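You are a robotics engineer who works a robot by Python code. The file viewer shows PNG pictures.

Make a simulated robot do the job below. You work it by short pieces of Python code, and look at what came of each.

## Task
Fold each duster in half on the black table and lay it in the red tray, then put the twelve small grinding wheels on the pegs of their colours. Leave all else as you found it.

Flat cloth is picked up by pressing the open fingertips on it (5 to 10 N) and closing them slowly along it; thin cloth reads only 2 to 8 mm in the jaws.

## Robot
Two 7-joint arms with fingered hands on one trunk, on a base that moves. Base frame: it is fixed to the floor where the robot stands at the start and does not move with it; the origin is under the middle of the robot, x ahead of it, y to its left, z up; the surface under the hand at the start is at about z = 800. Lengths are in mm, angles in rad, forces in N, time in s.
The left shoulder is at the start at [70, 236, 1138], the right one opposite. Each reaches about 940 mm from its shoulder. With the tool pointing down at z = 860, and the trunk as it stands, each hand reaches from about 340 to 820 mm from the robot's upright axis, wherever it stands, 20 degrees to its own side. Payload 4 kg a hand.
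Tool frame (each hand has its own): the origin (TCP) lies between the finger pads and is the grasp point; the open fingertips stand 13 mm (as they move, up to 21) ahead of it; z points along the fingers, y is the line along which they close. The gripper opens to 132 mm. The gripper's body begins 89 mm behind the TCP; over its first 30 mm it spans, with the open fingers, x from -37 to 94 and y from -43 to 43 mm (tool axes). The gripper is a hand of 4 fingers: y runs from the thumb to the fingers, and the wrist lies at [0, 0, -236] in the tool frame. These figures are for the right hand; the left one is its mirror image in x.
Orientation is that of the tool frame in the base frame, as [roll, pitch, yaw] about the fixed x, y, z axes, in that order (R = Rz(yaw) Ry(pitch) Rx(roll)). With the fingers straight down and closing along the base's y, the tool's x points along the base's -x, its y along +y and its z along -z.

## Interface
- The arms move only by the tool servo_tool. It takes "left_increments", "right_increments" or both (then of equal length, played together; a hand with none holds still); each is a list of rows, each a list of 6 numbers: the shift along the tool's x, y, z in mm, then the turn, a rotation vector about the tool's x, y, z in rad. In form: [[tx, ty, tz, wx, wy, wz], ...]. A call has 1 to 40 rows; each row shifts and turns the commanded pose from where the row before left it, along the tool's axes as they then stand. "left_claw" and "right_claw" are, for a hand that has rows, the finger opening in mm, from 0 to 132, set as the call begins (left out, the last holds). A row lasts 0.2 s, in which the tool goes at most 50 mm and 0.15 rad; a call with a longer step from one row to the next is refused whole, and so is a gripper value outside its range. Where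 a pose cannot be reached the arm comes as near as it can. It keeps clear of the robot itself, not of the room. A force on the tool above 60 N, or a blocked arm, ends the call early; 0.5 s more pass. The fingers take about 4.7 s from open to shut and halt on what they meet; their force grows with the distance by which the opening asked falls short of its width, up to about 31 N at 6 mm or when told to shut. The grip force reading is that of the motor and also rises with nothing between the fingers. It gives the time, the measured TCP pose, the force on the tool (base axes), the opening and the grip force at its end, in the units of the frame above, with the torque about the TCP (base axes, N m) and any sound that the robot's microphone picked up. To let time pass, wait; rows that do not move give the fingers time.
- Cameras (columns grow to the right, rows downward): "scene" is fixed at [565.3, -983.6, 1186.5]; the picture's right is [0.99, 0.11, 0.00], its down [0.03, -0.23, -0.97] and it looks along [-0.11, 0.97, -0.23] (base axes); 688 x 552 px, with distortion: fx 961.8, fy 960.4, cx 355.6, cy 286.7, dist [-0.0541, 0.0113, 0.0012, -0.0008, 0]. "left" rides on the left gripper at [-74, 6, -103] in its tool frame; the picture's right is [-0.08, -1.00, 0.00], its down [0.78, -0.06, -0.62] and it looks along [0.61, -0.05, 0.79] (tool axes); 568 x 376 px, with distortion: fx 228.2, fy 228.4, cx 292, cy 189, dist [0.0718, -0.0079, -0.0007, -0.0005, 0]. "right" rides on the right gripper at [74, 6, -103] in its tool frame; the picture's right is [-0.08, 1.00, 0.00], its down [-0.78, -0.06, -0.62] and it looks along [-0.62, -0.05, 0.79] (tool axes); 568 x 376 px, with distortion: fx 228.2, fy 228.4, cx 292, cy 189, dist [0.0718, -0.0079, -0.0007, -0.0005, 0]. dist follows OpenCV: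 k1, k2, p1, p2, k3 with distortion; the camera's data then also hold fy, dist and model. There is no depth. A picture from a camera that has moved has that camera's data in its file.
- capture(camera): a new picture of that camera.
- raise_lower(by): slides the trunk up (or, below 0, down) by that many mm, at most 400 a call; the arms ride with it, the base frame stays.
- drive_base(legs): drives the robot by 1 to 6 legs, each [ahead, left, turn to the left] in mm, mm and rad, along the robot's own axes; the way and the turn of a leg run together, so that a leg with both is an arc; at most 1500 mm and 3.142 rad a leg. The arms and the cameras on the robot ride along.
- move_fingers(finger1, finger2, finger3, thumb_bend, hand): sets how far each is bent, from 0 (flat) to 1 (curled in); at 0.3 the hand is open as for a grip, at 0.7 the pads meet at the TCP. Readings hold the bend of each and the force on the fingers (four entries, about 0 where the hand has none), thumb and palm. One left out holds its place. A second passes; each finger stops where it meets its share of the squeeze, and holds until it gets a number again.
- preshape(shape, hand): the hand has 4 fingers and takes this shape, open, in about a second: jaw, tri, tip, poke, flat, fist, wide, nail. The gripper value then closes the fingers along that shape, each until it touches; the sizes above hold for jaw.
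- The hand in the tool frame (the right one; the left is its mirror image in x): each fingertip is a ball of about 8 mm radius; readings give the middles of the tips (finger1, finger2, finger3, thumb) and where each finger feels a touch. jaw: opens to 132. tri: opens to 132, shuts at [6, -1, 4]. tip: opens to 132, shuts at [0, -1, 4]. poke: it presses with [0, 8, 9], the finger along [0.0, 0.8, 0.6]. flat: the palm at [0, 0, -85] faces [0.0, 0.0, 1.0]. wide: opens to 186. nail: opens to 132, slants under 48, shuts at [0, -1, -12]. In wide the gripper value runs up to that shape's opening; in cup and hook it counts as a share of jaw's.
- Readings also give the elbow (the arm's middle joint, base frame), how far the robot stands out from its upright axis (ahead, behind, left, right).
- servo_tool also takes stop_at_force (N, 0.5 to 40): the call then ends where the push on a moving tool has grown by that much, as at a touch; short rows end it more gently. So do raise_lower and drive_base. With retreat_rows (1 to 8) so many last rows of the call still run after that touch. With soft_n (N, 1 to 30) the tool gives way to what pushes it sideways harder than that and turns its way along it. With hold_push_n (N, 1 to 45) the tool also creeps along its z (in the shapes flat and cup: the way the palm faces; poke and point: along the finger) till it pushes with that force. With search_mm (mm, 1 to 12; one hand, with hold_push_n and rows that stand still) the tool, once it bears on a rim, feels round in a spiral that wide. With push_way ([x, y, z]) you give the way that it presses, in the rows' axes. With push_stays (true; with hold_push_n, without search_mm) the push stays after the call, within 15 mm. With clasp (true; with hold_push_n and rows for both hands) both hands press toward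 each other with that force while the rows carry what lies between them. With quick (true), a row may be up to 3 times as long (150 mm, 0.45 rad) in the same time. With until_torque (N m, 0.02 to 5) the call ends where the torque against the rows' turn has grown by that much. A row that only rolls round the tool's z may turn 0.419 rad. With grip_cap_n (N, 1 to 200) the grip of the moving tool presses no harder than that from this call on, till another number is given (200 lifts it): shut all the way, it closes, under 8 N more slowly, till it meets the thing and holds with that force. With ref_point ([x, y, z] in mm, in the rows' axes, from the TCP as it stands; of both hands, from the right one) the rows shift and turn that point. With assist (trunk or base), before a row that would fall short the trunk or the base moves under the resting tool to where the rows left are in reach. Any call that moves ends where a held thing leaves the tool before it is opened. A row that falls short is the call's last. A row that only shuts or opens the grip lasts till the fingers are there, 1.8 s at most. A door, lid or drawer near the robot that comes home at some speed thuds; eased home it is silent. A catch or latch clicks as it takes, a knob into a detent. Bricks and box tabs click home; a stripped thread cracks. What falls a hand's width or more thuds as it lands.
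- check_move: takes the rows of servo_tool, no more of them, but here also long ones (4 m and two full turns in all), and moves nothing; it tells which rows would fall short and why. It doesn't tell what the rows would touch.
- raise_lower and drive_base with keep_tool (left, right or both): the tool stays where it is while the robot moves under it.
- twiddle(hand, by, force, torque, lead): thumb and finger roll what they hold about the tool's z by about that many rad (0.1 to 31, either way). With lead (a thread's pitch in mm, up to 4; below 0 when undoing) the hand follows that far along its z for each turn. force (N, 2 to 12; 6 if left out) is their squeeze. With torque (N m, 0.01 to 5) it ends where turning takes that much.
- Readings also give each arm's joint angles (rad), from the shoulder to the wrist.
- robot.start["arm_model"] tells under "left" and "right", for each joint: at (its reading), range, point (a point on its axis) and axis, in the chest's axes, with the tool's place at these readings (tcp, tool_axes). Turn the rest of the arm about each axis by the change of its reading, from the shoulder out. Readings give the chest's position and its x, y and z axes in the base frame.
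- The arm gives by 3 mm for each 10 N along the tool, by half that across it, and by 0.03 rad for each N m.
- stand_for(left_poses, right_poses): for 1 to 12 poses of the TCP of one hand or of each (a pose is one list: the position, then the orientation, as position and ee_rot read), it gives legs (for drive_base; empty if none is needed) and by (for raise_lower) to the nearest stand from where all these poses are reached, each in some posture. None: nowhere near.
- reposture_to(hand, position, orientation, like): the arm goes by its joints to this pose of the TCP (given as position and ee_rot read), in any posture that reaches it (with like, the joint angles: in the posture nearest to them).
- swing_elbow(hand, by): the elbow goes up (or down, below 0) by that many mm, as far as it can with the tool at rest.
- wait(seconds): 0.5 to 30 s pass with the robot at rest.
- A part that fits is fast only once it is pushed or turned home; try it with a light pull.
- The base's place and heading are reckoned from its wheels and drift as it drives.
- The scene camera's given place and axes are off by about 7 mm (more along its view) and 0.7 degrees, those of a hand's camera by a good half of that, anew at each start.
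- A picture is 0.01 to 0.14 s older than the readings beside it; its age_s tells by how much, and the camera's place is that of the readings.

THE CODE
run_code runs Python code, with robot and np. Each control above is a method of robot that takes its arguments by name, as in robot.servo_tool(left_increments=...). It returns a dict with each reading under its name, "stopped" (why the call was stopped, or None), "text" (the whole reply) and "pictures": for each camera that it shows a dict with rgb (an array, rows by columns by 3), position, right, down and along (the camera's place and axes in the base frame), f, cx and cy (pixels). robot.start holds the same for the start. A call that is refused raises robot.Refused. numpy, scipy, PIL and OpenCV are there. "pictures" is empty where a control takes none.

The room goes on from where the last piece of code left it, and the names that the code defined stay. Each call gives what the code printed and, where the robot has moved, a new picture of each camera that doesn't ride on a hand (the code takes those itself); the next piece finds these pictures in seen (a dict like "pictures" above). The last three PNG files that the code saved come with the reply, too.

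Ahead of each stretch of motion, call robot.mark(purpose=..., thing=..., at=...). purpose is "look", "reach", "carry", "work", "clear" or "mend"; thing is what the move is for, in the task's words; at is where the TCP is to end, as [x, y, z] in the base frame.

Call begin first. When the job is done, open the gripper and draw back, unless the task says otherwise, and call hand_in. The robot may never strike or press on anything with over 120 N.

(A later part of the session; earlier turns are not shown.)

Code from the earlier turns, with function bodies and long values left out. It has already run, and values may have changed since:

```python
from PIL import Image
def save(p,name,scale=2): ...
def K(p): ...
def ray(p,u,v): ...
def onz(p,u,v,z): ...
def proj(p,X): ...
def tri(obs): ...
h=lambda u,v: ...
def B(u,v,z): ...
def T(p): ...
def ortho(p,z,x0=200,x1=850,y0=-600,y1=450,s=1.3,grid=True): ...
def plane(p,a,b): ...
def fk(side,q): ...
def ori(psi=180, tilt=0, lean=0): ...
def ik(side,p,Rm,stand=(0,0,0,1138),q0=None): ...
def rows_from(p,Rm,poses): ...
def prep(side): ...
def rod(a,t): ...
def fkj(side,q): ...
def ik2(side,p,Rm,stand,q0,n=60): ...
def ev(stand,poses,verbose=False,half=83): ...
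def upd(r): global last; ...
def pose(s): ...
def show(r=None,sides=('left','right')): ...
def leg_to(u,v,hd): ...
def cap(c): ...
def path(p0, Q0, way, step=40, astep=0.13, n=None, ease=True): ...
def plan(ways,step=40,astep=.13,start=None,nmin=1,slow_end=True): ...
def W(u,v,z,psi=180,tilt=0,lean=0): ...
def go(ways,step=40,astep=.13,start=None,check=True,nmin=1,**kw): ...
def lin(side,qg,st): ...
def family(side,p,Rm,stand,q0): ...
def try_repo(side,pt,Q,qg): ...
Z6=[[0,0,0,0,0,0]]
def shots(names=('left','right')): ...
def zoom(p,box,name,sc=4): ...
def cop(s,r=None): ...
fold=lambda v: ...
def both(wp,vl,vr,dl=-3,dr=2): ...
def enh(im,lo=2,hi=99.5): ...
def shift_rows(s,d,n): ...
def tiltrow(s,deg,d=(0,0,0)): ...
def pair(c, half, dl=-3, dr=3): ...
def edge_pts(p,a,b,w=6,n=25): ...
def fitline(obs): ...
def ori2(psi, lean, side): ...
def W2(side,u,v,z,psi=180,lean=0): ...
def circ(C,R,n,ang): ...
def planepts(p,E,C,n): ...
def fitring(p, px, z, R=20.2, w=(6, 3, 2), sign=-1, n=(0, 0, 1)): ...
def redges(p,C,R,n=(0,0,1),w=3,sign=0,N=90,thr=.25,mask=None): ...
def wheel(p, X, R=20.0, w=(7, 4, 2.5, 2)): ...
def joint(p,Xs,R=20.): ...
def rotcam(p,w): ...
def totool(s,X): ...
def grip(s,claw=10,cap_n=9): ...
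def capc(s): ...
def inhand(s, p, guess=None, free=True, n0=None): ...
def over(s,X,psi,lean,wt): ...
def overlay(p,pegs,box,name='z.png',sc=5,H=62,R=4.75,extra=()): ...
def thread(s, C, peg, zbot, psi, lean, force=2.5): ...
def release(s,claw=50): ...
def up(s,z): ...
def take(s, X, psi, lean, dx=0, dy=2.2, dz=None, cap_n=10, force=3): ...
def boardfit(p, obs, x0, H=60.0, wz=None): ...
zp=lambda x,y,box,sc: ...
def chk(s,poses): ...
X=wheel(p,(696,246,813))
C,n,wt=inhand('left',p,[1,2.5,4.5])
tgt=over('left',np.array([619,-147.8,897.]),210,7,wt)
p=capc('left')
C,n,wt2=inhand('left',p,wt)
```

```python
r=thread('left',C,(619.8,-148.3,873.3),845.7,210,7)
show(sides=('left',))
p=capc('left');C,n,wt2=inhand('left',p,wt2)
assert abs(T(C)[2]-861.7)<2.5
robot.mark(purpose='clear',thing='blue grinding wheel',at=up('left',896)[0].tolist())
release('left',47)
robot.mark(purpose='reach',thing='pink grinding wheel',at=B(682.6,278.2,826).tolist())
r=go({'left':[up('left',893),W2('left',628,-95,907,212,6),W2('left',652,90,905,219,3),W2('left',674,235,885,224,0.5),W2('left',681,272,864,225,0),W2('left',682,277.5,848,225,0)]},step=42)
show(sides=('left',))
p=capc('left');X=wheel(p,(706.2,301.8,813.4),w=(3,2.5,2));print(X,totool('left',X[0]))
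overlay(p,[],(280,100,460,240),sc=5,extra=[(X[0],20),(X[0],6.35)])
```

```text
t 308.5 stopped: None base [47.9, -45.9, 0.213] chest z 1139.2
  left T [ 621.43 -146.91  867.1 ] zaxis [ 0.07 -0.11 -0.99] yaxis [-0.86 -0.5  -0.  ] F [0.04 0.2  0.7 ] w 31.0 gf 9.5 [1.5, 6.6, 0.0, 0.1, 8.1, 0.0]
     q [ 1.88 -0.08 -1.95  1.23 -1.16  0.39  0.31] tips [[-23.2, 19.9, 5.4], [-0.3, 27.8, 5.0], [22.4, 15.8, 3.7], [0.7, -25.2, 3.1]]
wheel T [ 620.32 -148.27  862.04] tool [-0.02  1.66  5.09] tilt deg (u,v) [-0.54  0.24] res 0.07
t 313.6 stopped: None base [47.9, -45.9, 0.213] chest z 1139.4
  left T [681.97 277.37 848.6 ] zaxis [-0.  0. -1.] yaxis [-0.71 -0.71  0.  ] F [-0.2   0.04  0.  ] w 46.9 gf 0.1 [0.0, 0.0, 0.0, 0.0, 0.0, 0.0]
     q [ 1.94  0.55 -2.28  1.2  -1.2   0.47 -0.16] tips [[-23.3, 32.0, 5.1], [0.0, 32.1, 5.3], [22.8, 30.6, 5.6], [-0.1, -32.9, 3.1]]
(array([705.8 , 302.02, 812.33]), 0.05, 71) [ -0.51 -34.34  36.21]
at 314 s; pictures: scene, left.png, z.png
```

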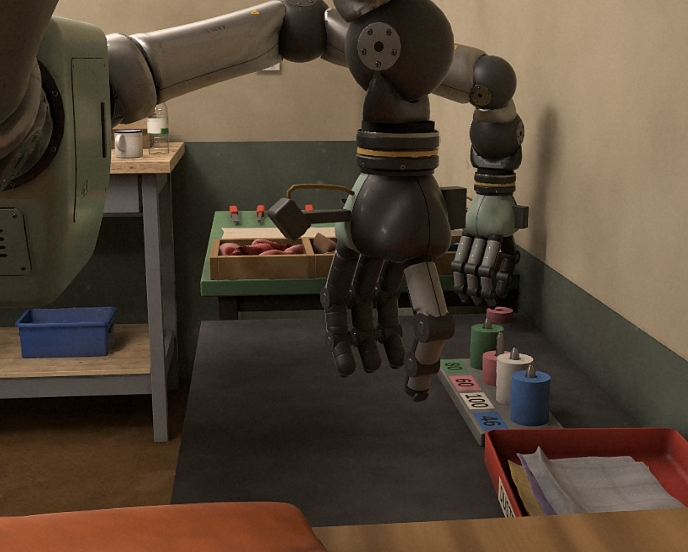

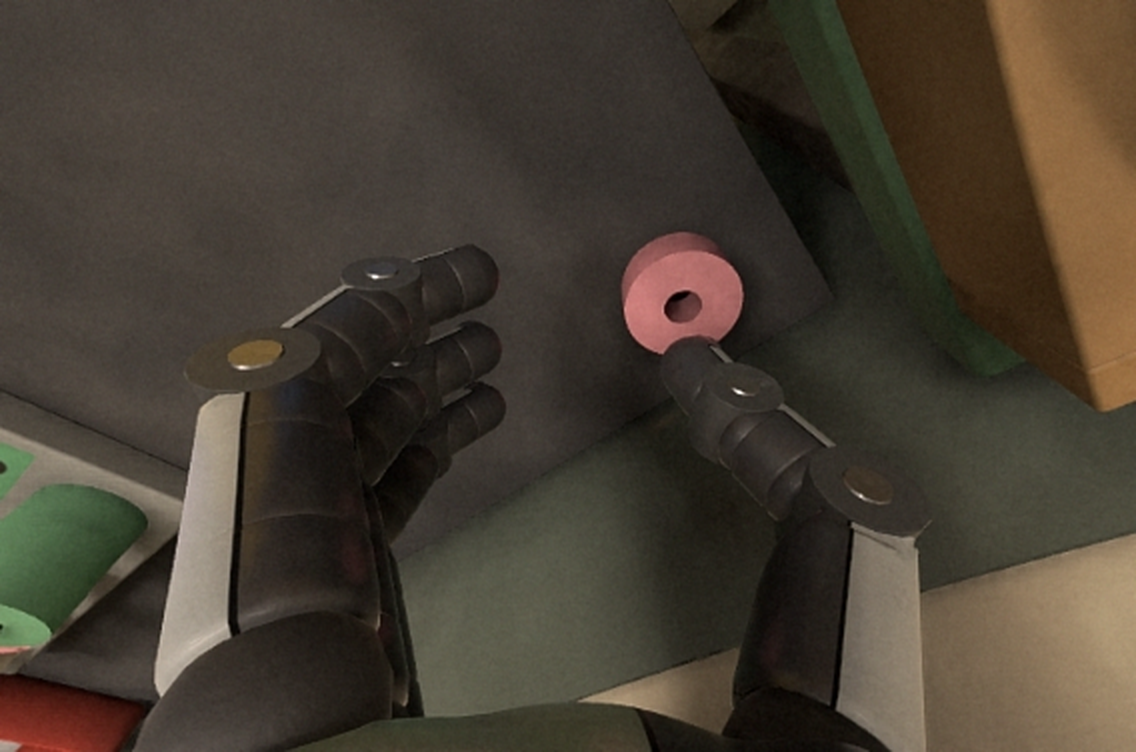

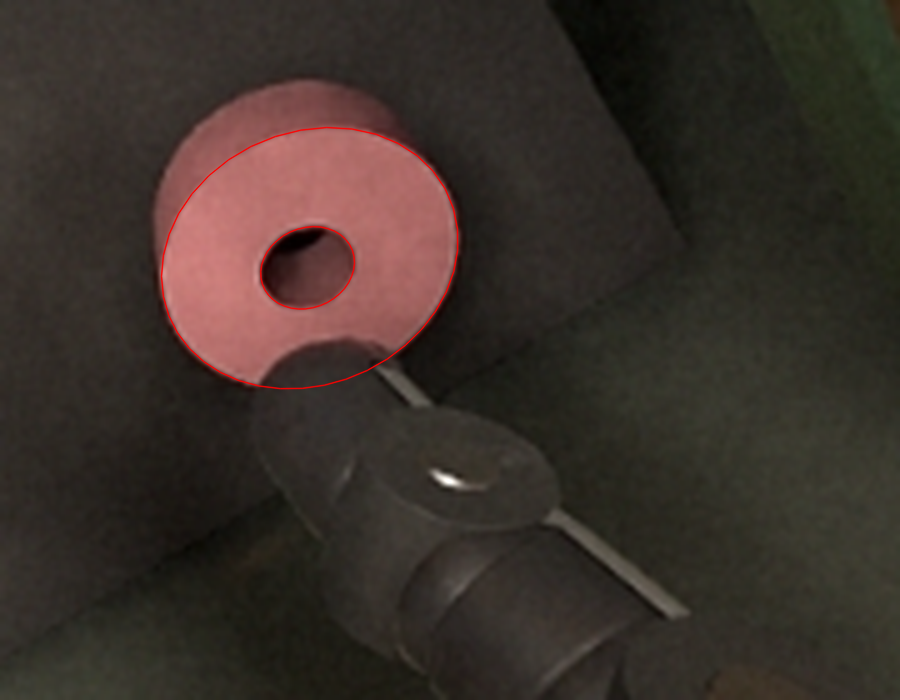

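```python
pp,Q=pose('left');o,d=ray(p,346.6,184.6);o=Q.T@(o-pp);d=Q.T@d
for z in (3.5,7.5): print('thumb ball in camera terms',o+d*(z-o[2])/d[2])
Q0=ori(225);t=B(*X[0])-Q0@np.array([0,-32.5,0]);t[2]=824.3;print(T(t))
r=go({'left':[(t+[0,0,8],Q0),(t,Q0)]},step=4,stop_at_force=2)
show(sides=('left',));print(r.get('left_touch'))
p=capc('left')
overlay(p,[],(280,100,460,240),sc=5,extra=[(X[0],20),(X[0],6.35)])
```

```text
thumb ball in camera terms [  2.12 -32.66   3.5 ]
thumb ball in camera terms [  5.   -34.07   7.5 ]
[682.82 279.04 824.3 ]
STOP stopped in row 7 (left hand): the force on the tool changed by as much as was asked; the commanded pose now lies on the row's line, as far along as the tool got
t 315.5 stopped: stopped in row 7 (left hand): the force on the tool changed by as much as was asked; the commanded pose now lies on the row's line, as far along as the tool got base [47.9, -45.9, 0.213] chest z 1139.3
  left T [682.75 278.13 828.4 ] zaxis [-0.  0. -1.] yaxis [-0.71 -0.71  0.  ] F [-0.14 -0.17  0.  ] w 47.5 gf 0.2 [0.0, 0.0, 0.0, 0.0, 0.0, 0.0]
     q [ 1.91  0.55 -2.28  1.2  -1.17  0.46 -0.15] tips [[-23.3, 32.0, 5.1], [0.0, 32.1, 5.3], [22.8, 30.6, 5.6], [-0.1, -32.9, 3.1]]
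None
at 316 s; pictures: scene, left.png, z.png
```

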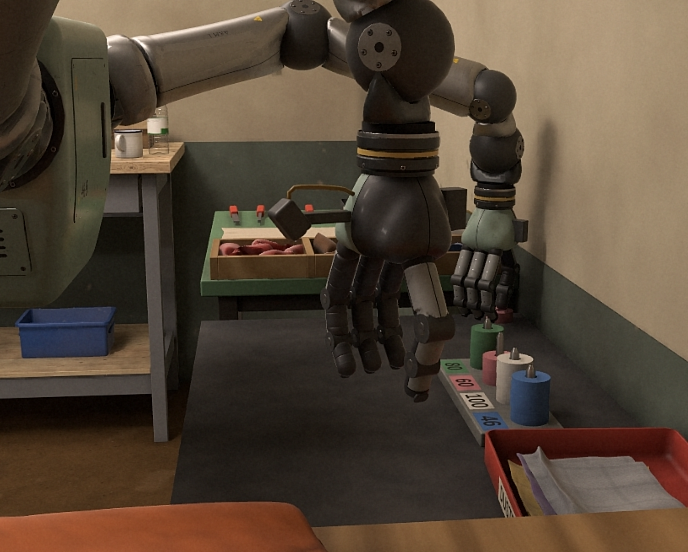

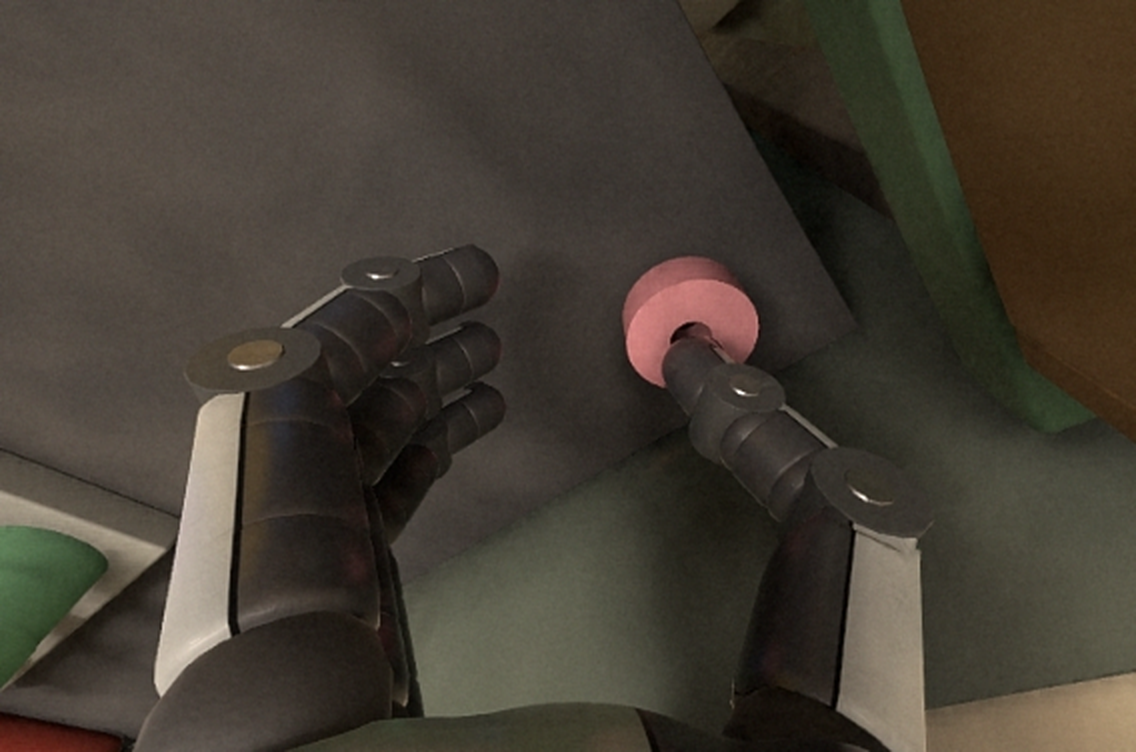

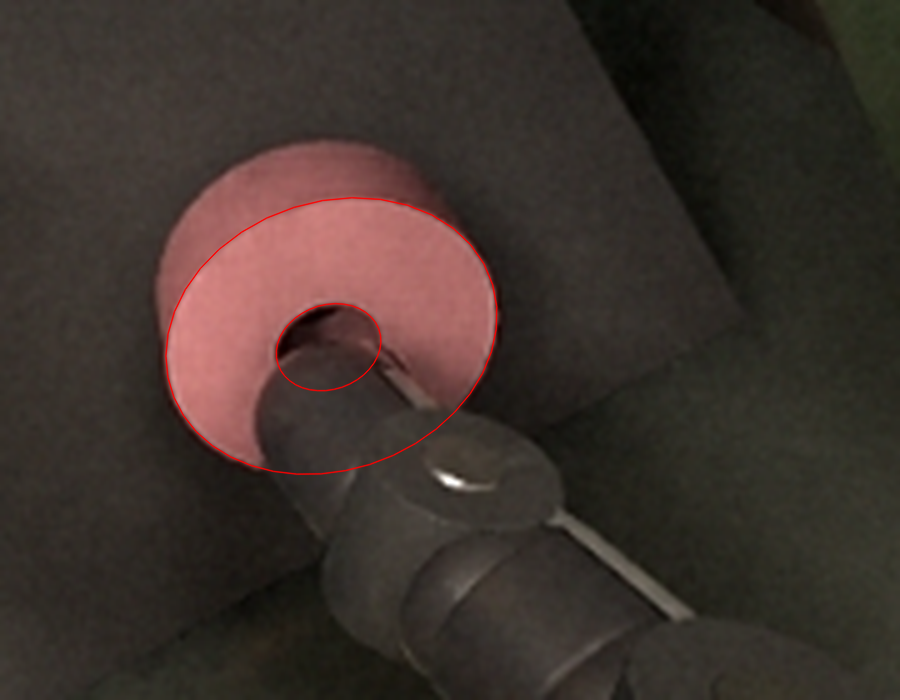

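```python
pp,Q=pose('left')
robot.mark(purpose='work',thing='pink grinding wheel',at=(pp+Q@[-2.5,40,0]).tolist())
rows=[[-1.2,.5,0,0,0,0],[-1.3,2,0,0,0,0],[0,4,0,0,0,0]]+[[0,6,0,0,0,0]]*5+[[0,3.5,0,0,0,0]]
r=upd(robot.servo_tool(left_increments=rows,hold_push_n=2.5))
show(sides=('left',));print(r.get('left_touch'))
p=capc('left');pp,Q=pose('left')
X=wheel(p,np.r_[T(pp+Q@[0,-33.5,0])[:2],812.5],w=(6,4,2.5,2));print(X,totool('left',X[0]))
overlay(p,[],(280,100,460,240),sc=5,extra=[(X[0],20),(X[0],6.35)])
```

```text
t 317.8 stopped: None base [47.9, -45.9, 0.213] chest z 1139.3
  left T [652.66 252.52 827.4 ] zaxis [-0.  0. -1.] yaxis [-0.71 -0.71 -0.  ] F [0.6  0.89 2.3 ] w 46.9 gf 0.1 [0.0, 0.0, 0.1, 0.1, 4.1, 0.0]
     q [ 1.93  0.61 -2.23  1.39 -1.18  0.36 -0.03] tips [[-23.3, 32.0, 5.1], [0.0, 32.1, 5.3], [22.8, 30.6, 5.6], [-0.7, -32.5, 3.6]]
[None, None, None, [0.2, -35.6, 12.5]]
(array([673.93, 279.28, 817.32]), 0.53, 18) [ -3.8  -33.95  10.14]
at 318 s; pictures: scene, left.png, z.png
```

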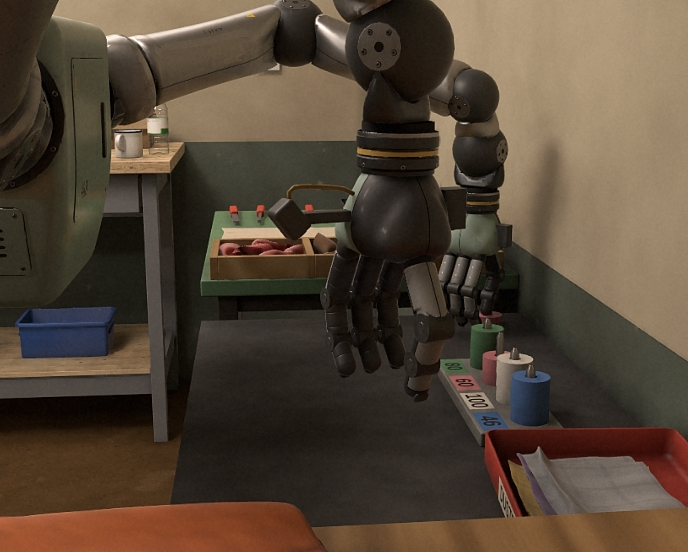

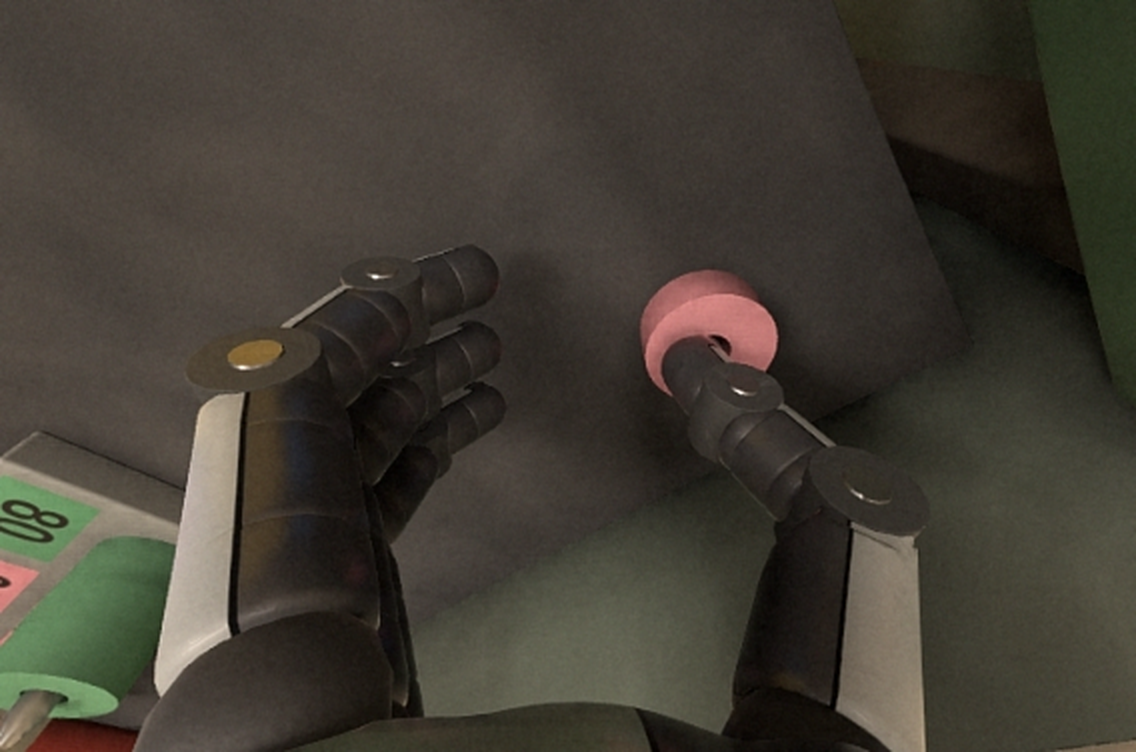

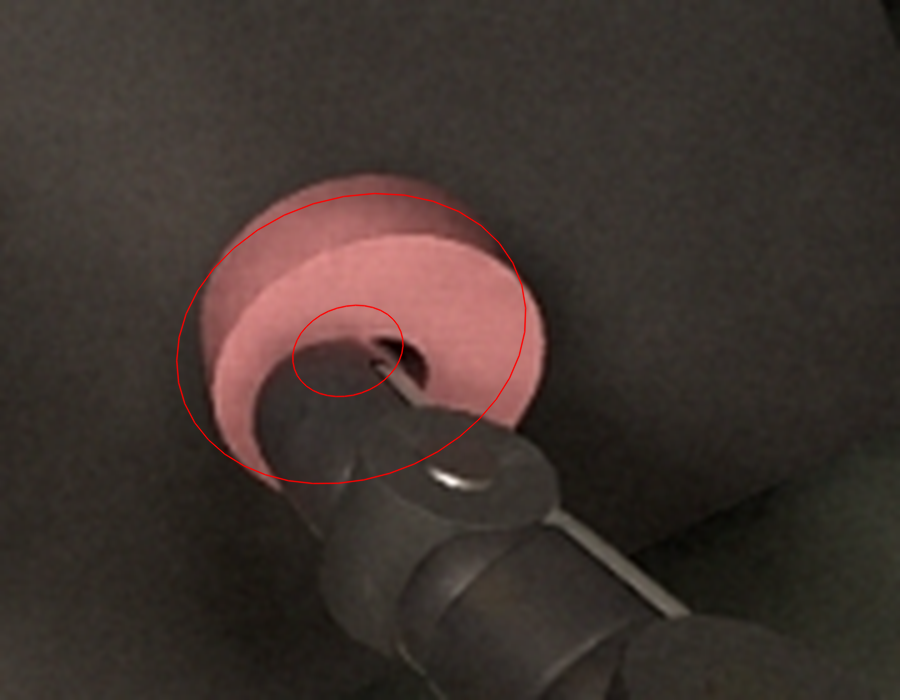

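```python
X=wheel(p,T(onz(p,354.6,175.6,812.5)),w=(3,2.5,2));print(X,totool('left',X[0]))
assert X[1]<.15 and X[0][0]<686
Q0=ori(226);t=B(*X[0])-Q0@np.array([0,0.,0]);pp,Q=pose('left')
robot.mark(purpose='reach',thing='pink grinding wheel',at=np.r_[t[:2],816.5].tolist())
r=go({'left':[(pp+[0,0,7],Q),(np.r_[(pp[:2]+t[:2])/2,838],Q0),(np.r_[t[:2],834],Q0)]},step=14)
show(sides=('left',))
p=capc('left');X=wheel(p,X[0]);print(X,totool('left',X[0]))
```

```text
(array([682.87, 278.71, 812.97]), 0.05, 63) [  2.95 -39.84  14.49]
t 319.1 stopped: None base [47.9, -45.9, 0.213] chest z 1139.4
  left T [683.1  278.36 833.2 ] zaxis [ 0.  0. -1.] yaxis [-0.7  -0.72 -0.  ] F [-0.15  0.24  0.2 ] w 47.3 gf 0.0 [0.1, 0.0, 0.0, 0.0, 0.1, 0.1]
     q [ 1.91  0.55 -2.26  1.19 -1.19  0.45 -0.15] tips [[-23.3, 32.0, 5.1], [0.0, 32.1, 5.3], [22.8, 30.6, 5.6], [0.6, -33.4, 2.3]]
(array([681.67, 278.16, 812.53]), 0.05, 90) [-0.89  1.16 20.67]
at 319 s; pictures: scene, left.png
```

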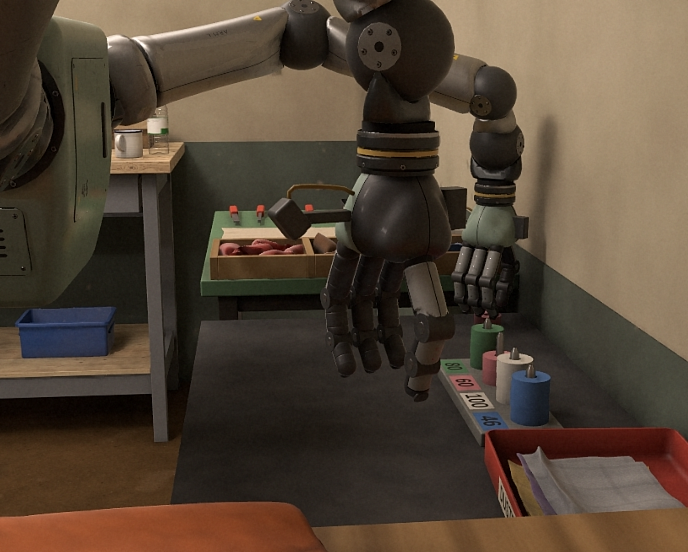

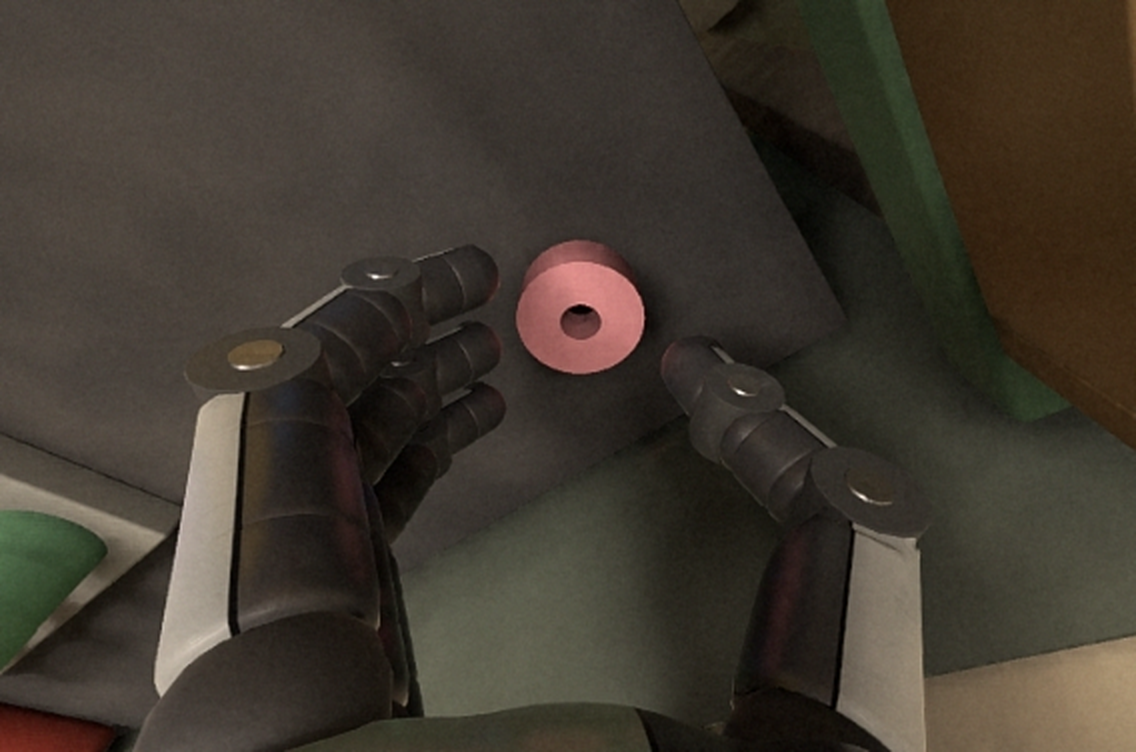

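```python
take('left',X[0],226,0,dx=0,dy=.8,dz=3.7,force=2.5)
p=capc('left');C,n,wt=inhand('left',p,[0,2.5,2.8])
tgt=over('left',np.array([618.1,-24.4,897.5]),186,0,wt);print(T(tgt[0]))
robot.mark(purpose='carry',thing='pink grinding wheel',at=(tgt[0]-[0,0,36]).tolist())
r=go({'left':[W2('left',679,273,846,226,0),W2('left',665,215,888,219,0),W2('left',636,70,910,199,0),tgt]},step=40)
show(sides=('left',))
p=capc('left');C,n,wt2=inhand('left',p,wt)
overlay(p,[(618.1,-24.4,812.3),(618.1,37.8,812.3)],(200,10,400,190),sc=5,H=60,extra=[((618.3,-24.3,844.5),20)])
print(wheel(p,(618.3,37.8,860.5),w=(4,3,2,2)))
```

```text
grip [681.87 278.82 816.4 ] 29.7 [0.6, 6.4, 0.0, 0.1, 7.5, 0.0] [0.36 0.23 0.7 ]
wheel T [680.29 276.74 813.02] tool [0.31 2.61 3.38] tilt deg (u,v) [-0.24 -0.79] res 0.04
[620.66 -23.82 900.88]
t 324.1 stopped: None base [47.9, -45.9, 0.213] chest z 1139.0
  left T [621.93 -24.34 901.2 ] zaxis [-0.01 -0.   -1.  ] yaxis [-0.99 -0.11  0.01] F [-0.08  0.12 -0.3 ] w 29.7 gf 10.4 [0.8, 6.6, 0.0, 0.0, 7.2, 0.0]
     q [ 2.    0.11 -2.04  1.37 -1.25  0.5  -0.23] tips [[-22.6, 18.8, 3.9], [-0.4, 27.0, 5.8], [23.3, 15.9, 3.8], [0.3, -25.3, 3.2]]
wheel T [619.22 -25.12 897.82] tool [0.49 2.76 3.39] tilt deg (u,v) [-0.49 -0.73] res 0.04
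(array([618.2 ,  38.86, 860.95]), 0.05, 41)
at 324 s; pictures: scene, left.png, z.png
```

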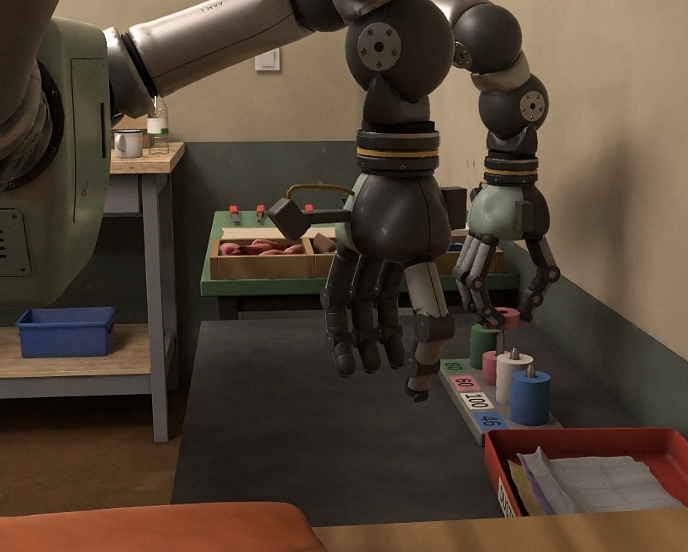

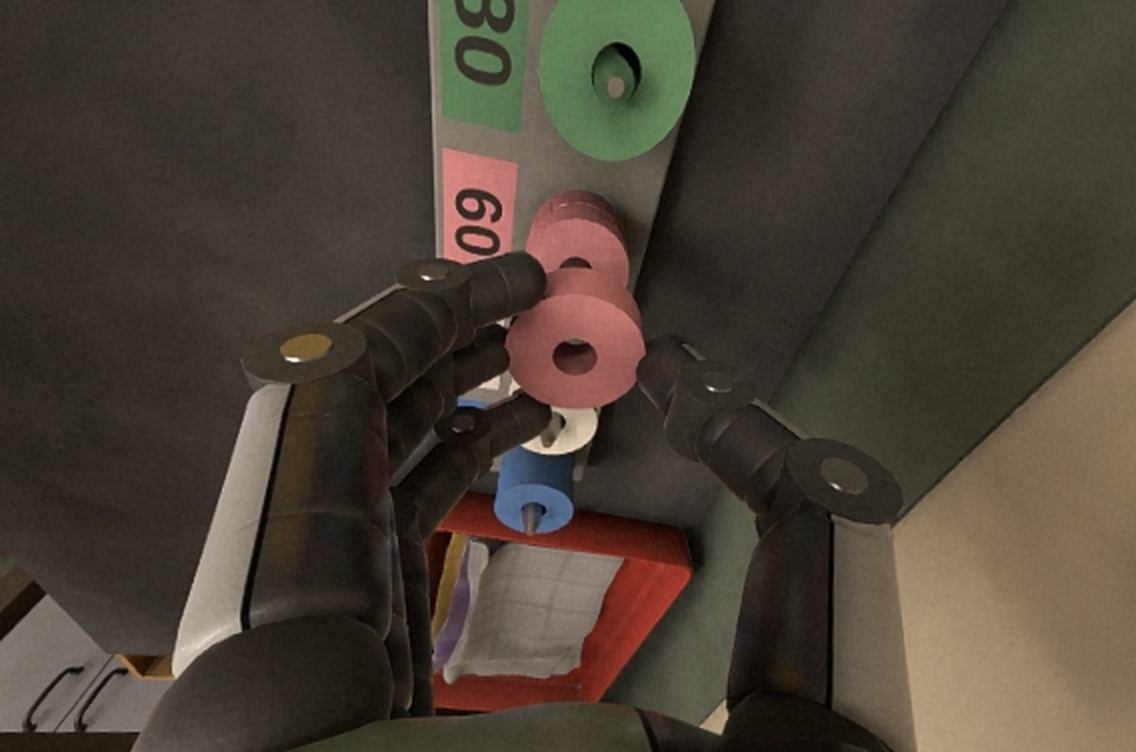

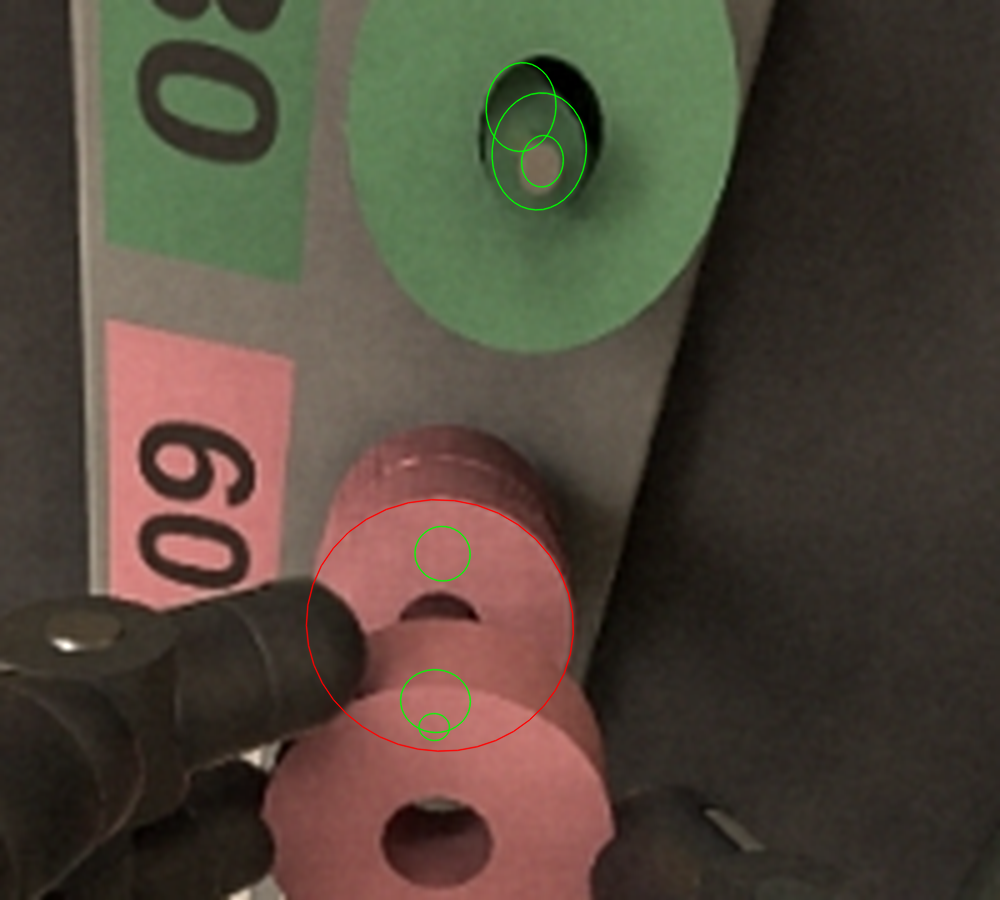

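```python
r=thread('left',C,(618.0,-24.6,872.6),845.2,186,0)
show(sides=('left',))
p=capc('left');C,n,wt2=inhand('left',p,wt2)
assert abs(T(C)[2]-861.2)<2.5
robot.mark(purpose='clear',thing='pink grinding wheel',at=B(470,150,985).tolist())
release('left',48)
ways={'left':[up('left',895),W2('left',595,5,940,188,0),W2('left',525,90,975,193,0),W2('left',470,150,985,197,0)]}
rows=plan(ways,step=40);c=robot.check_move(**rows);print(c['text'][:120])
assert 'would fall short' not in c['text']
r=upd(robot.servo_tool(**rows,right_increments=Z6*len(rows['left_increments']),left_claw=100,right_claw=100))
show()
P=shots(['left','right'])
```

```text
t 326.6 stopped: None base [47.9, -45.9, 0.213] chest z 1139.0
  left T [620.8  -23.38 864.8 ] zaxis [ 0. -0. -1.] yaxis [-0.99 -0.11 -0.  ] F [-0.13  0.34 -0.4 ] w 29.7 gf 9.9 [0.8, 6.6, 0.0, 0.0, 7.3, 0.1]
     q [ 1.94  0.12 -2.04  1.4  -1.21  0.43 -0.2 ] tips [[-22.6, 18.8, 3.9], [-0.4, 27.0, 5.8], [23.3, 15.9, 3.8], [0.3, -25.3, 3.2]]
wheel T [618.03 -24.26 861.5 ] tool [0.56 2.86 3.29] tilt deg (u,v) [-0.97 -0.72] res 0.04
every row is in reach
left fingertips at the last pose, as now bent (base frame): [[390.0, 250.0, 980.0], [400.0, 229.0,
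t 330.9 stopped: None base [47.9, -45.9, 0.213] chest z 1139.8
  left T [470.45 150.38 984.9 ] zaxis [ 0. -0. -1.] yaxis [-0.96 -0.29 -0.  ] F [-0.25  0.26  0.  ] w 98.1 gf 0.0 [0.1, 0.0, 0.0, 0.1, 0.2, 0.0]
     q [ 2.46  0.71 -2.14  2.17 -1.25  0.55  0.08] tips [[-22.7, 58.2, 5.5], [0.1, 57.4, 6.2], [22.8, 57.0, 4.7], [0.0, -58.8, 3.7]]
  right T [ 449.22 -379.49  960.7 ] zaxis [-0.  0. -1.] yaxis [-0.37  0.93  0.  ] F [ 0.25 -0.26  0.7 ] w 99.0 gf 0.0 [0.0, 0.1, 0.1, 0.0, 0.0, 0.1]
     q [ 2.53  1.05 -2.27  2.22 -1.45  0.44  0.65] tips [[22.7, 58.8, 4.2], [-0.2, 57.7, 5.4], [-23.6, 58.0, 5.2], [0.3, -59.3, 3.4]]
at 331 s; pictures: scene, left.png, right.png
```

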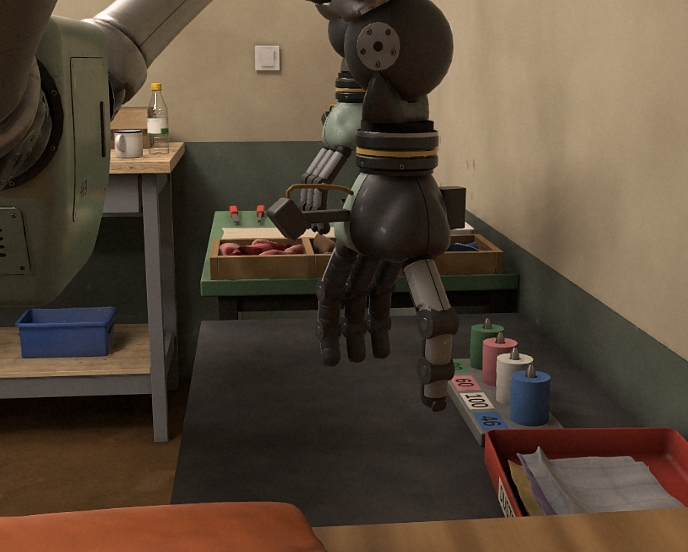

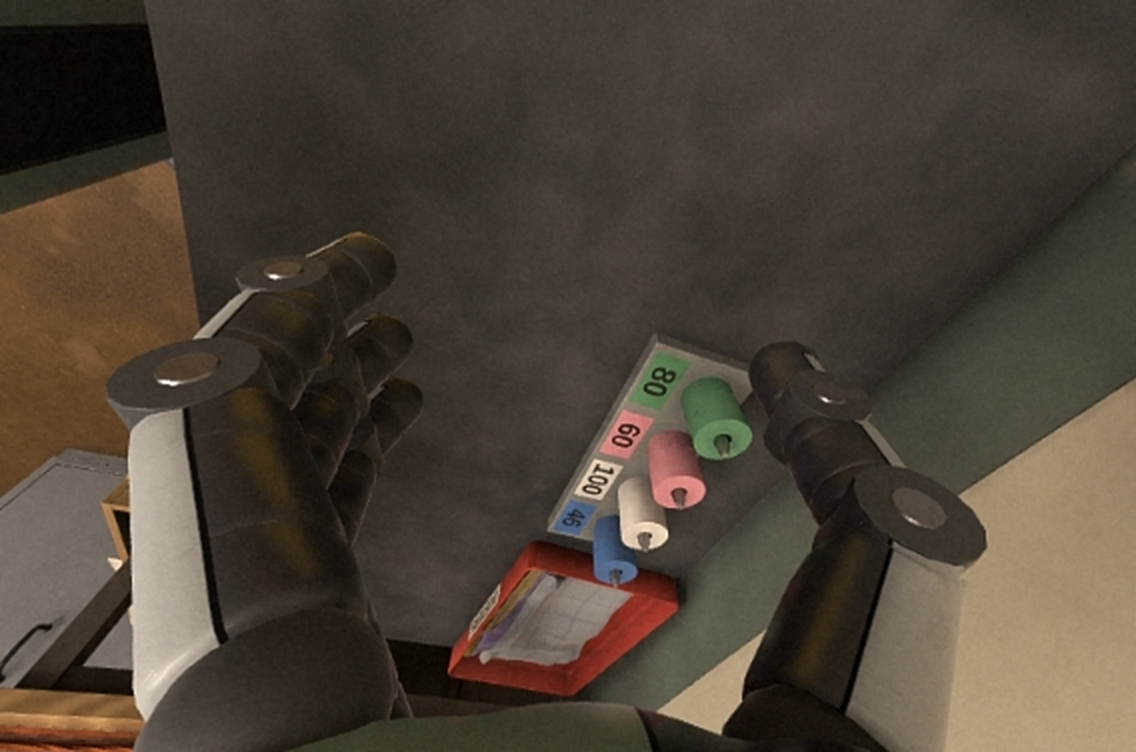

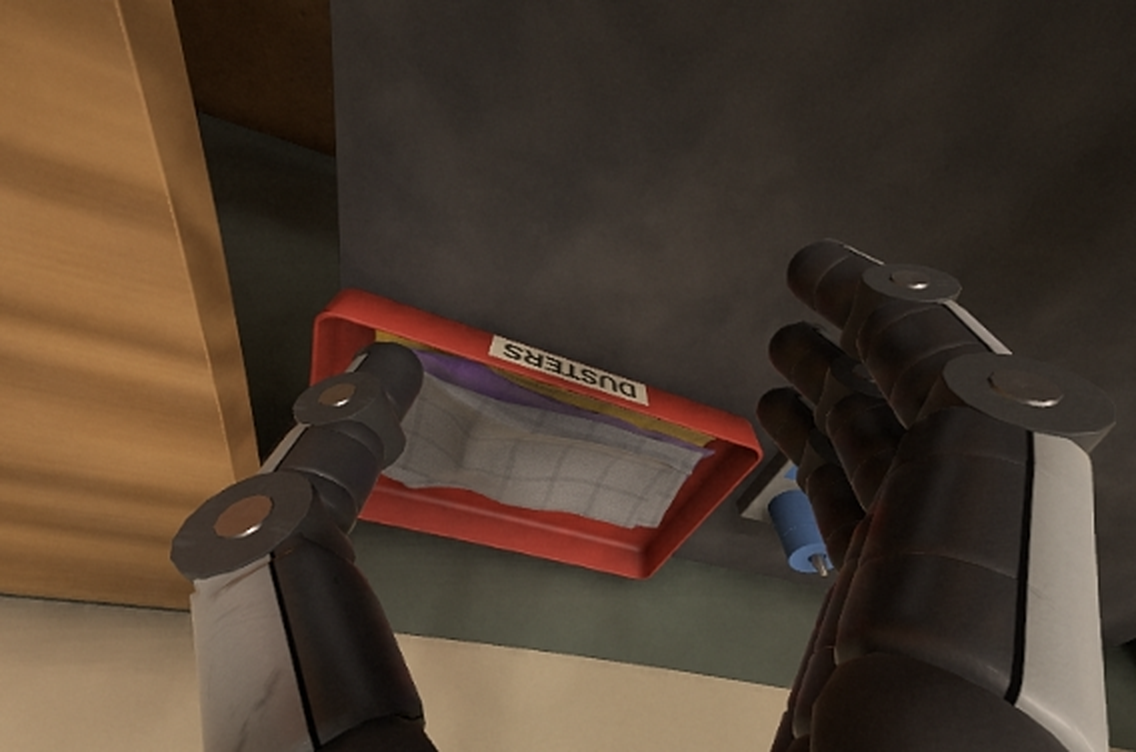

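```python
s0=robot.start['pictures']['scene']['rgb'];s1=cap('scene')['rgb']
im=Image.fromarray(np.hstack([s0,s1]));im.save('cmp.png')
Image.fromarray(np.hstack([s0[290:552,400:688],s1[290:552,400:688]])).resize((1440,655),Image.LANCZOS).save('z.png')
```

```text
at 331 s; pictures: cmp.png, z.png
```

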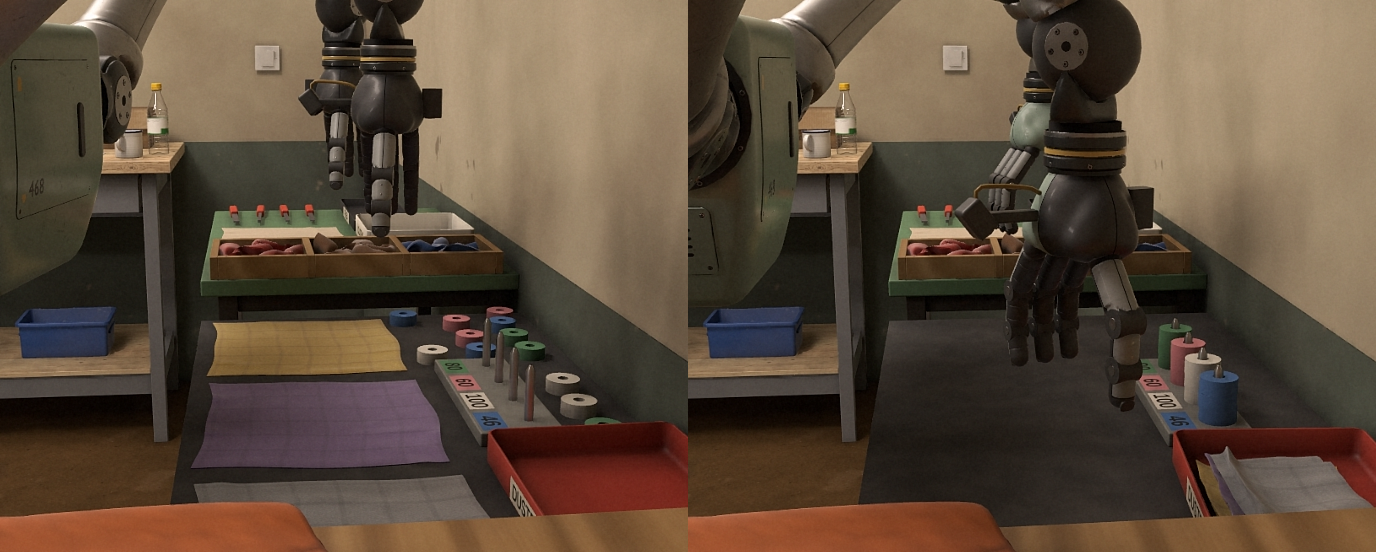

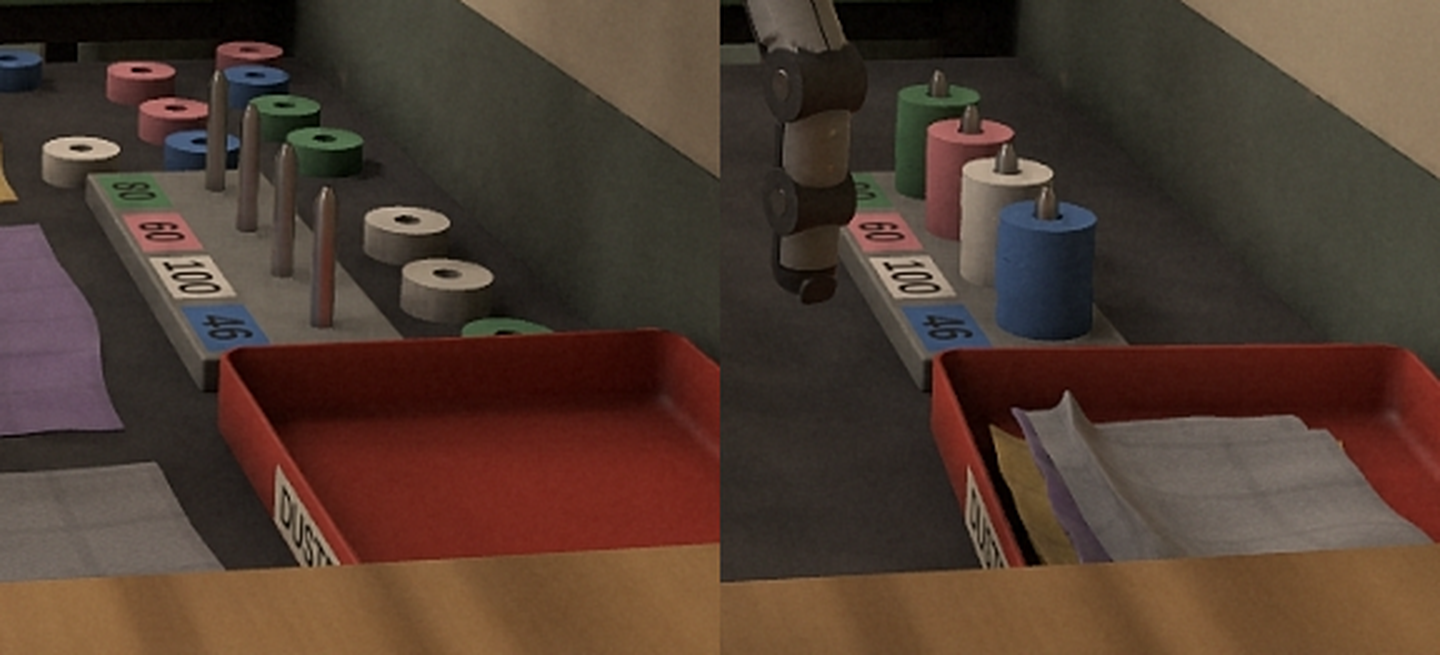

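Request:
hand_in()

```text
Handed in.
```

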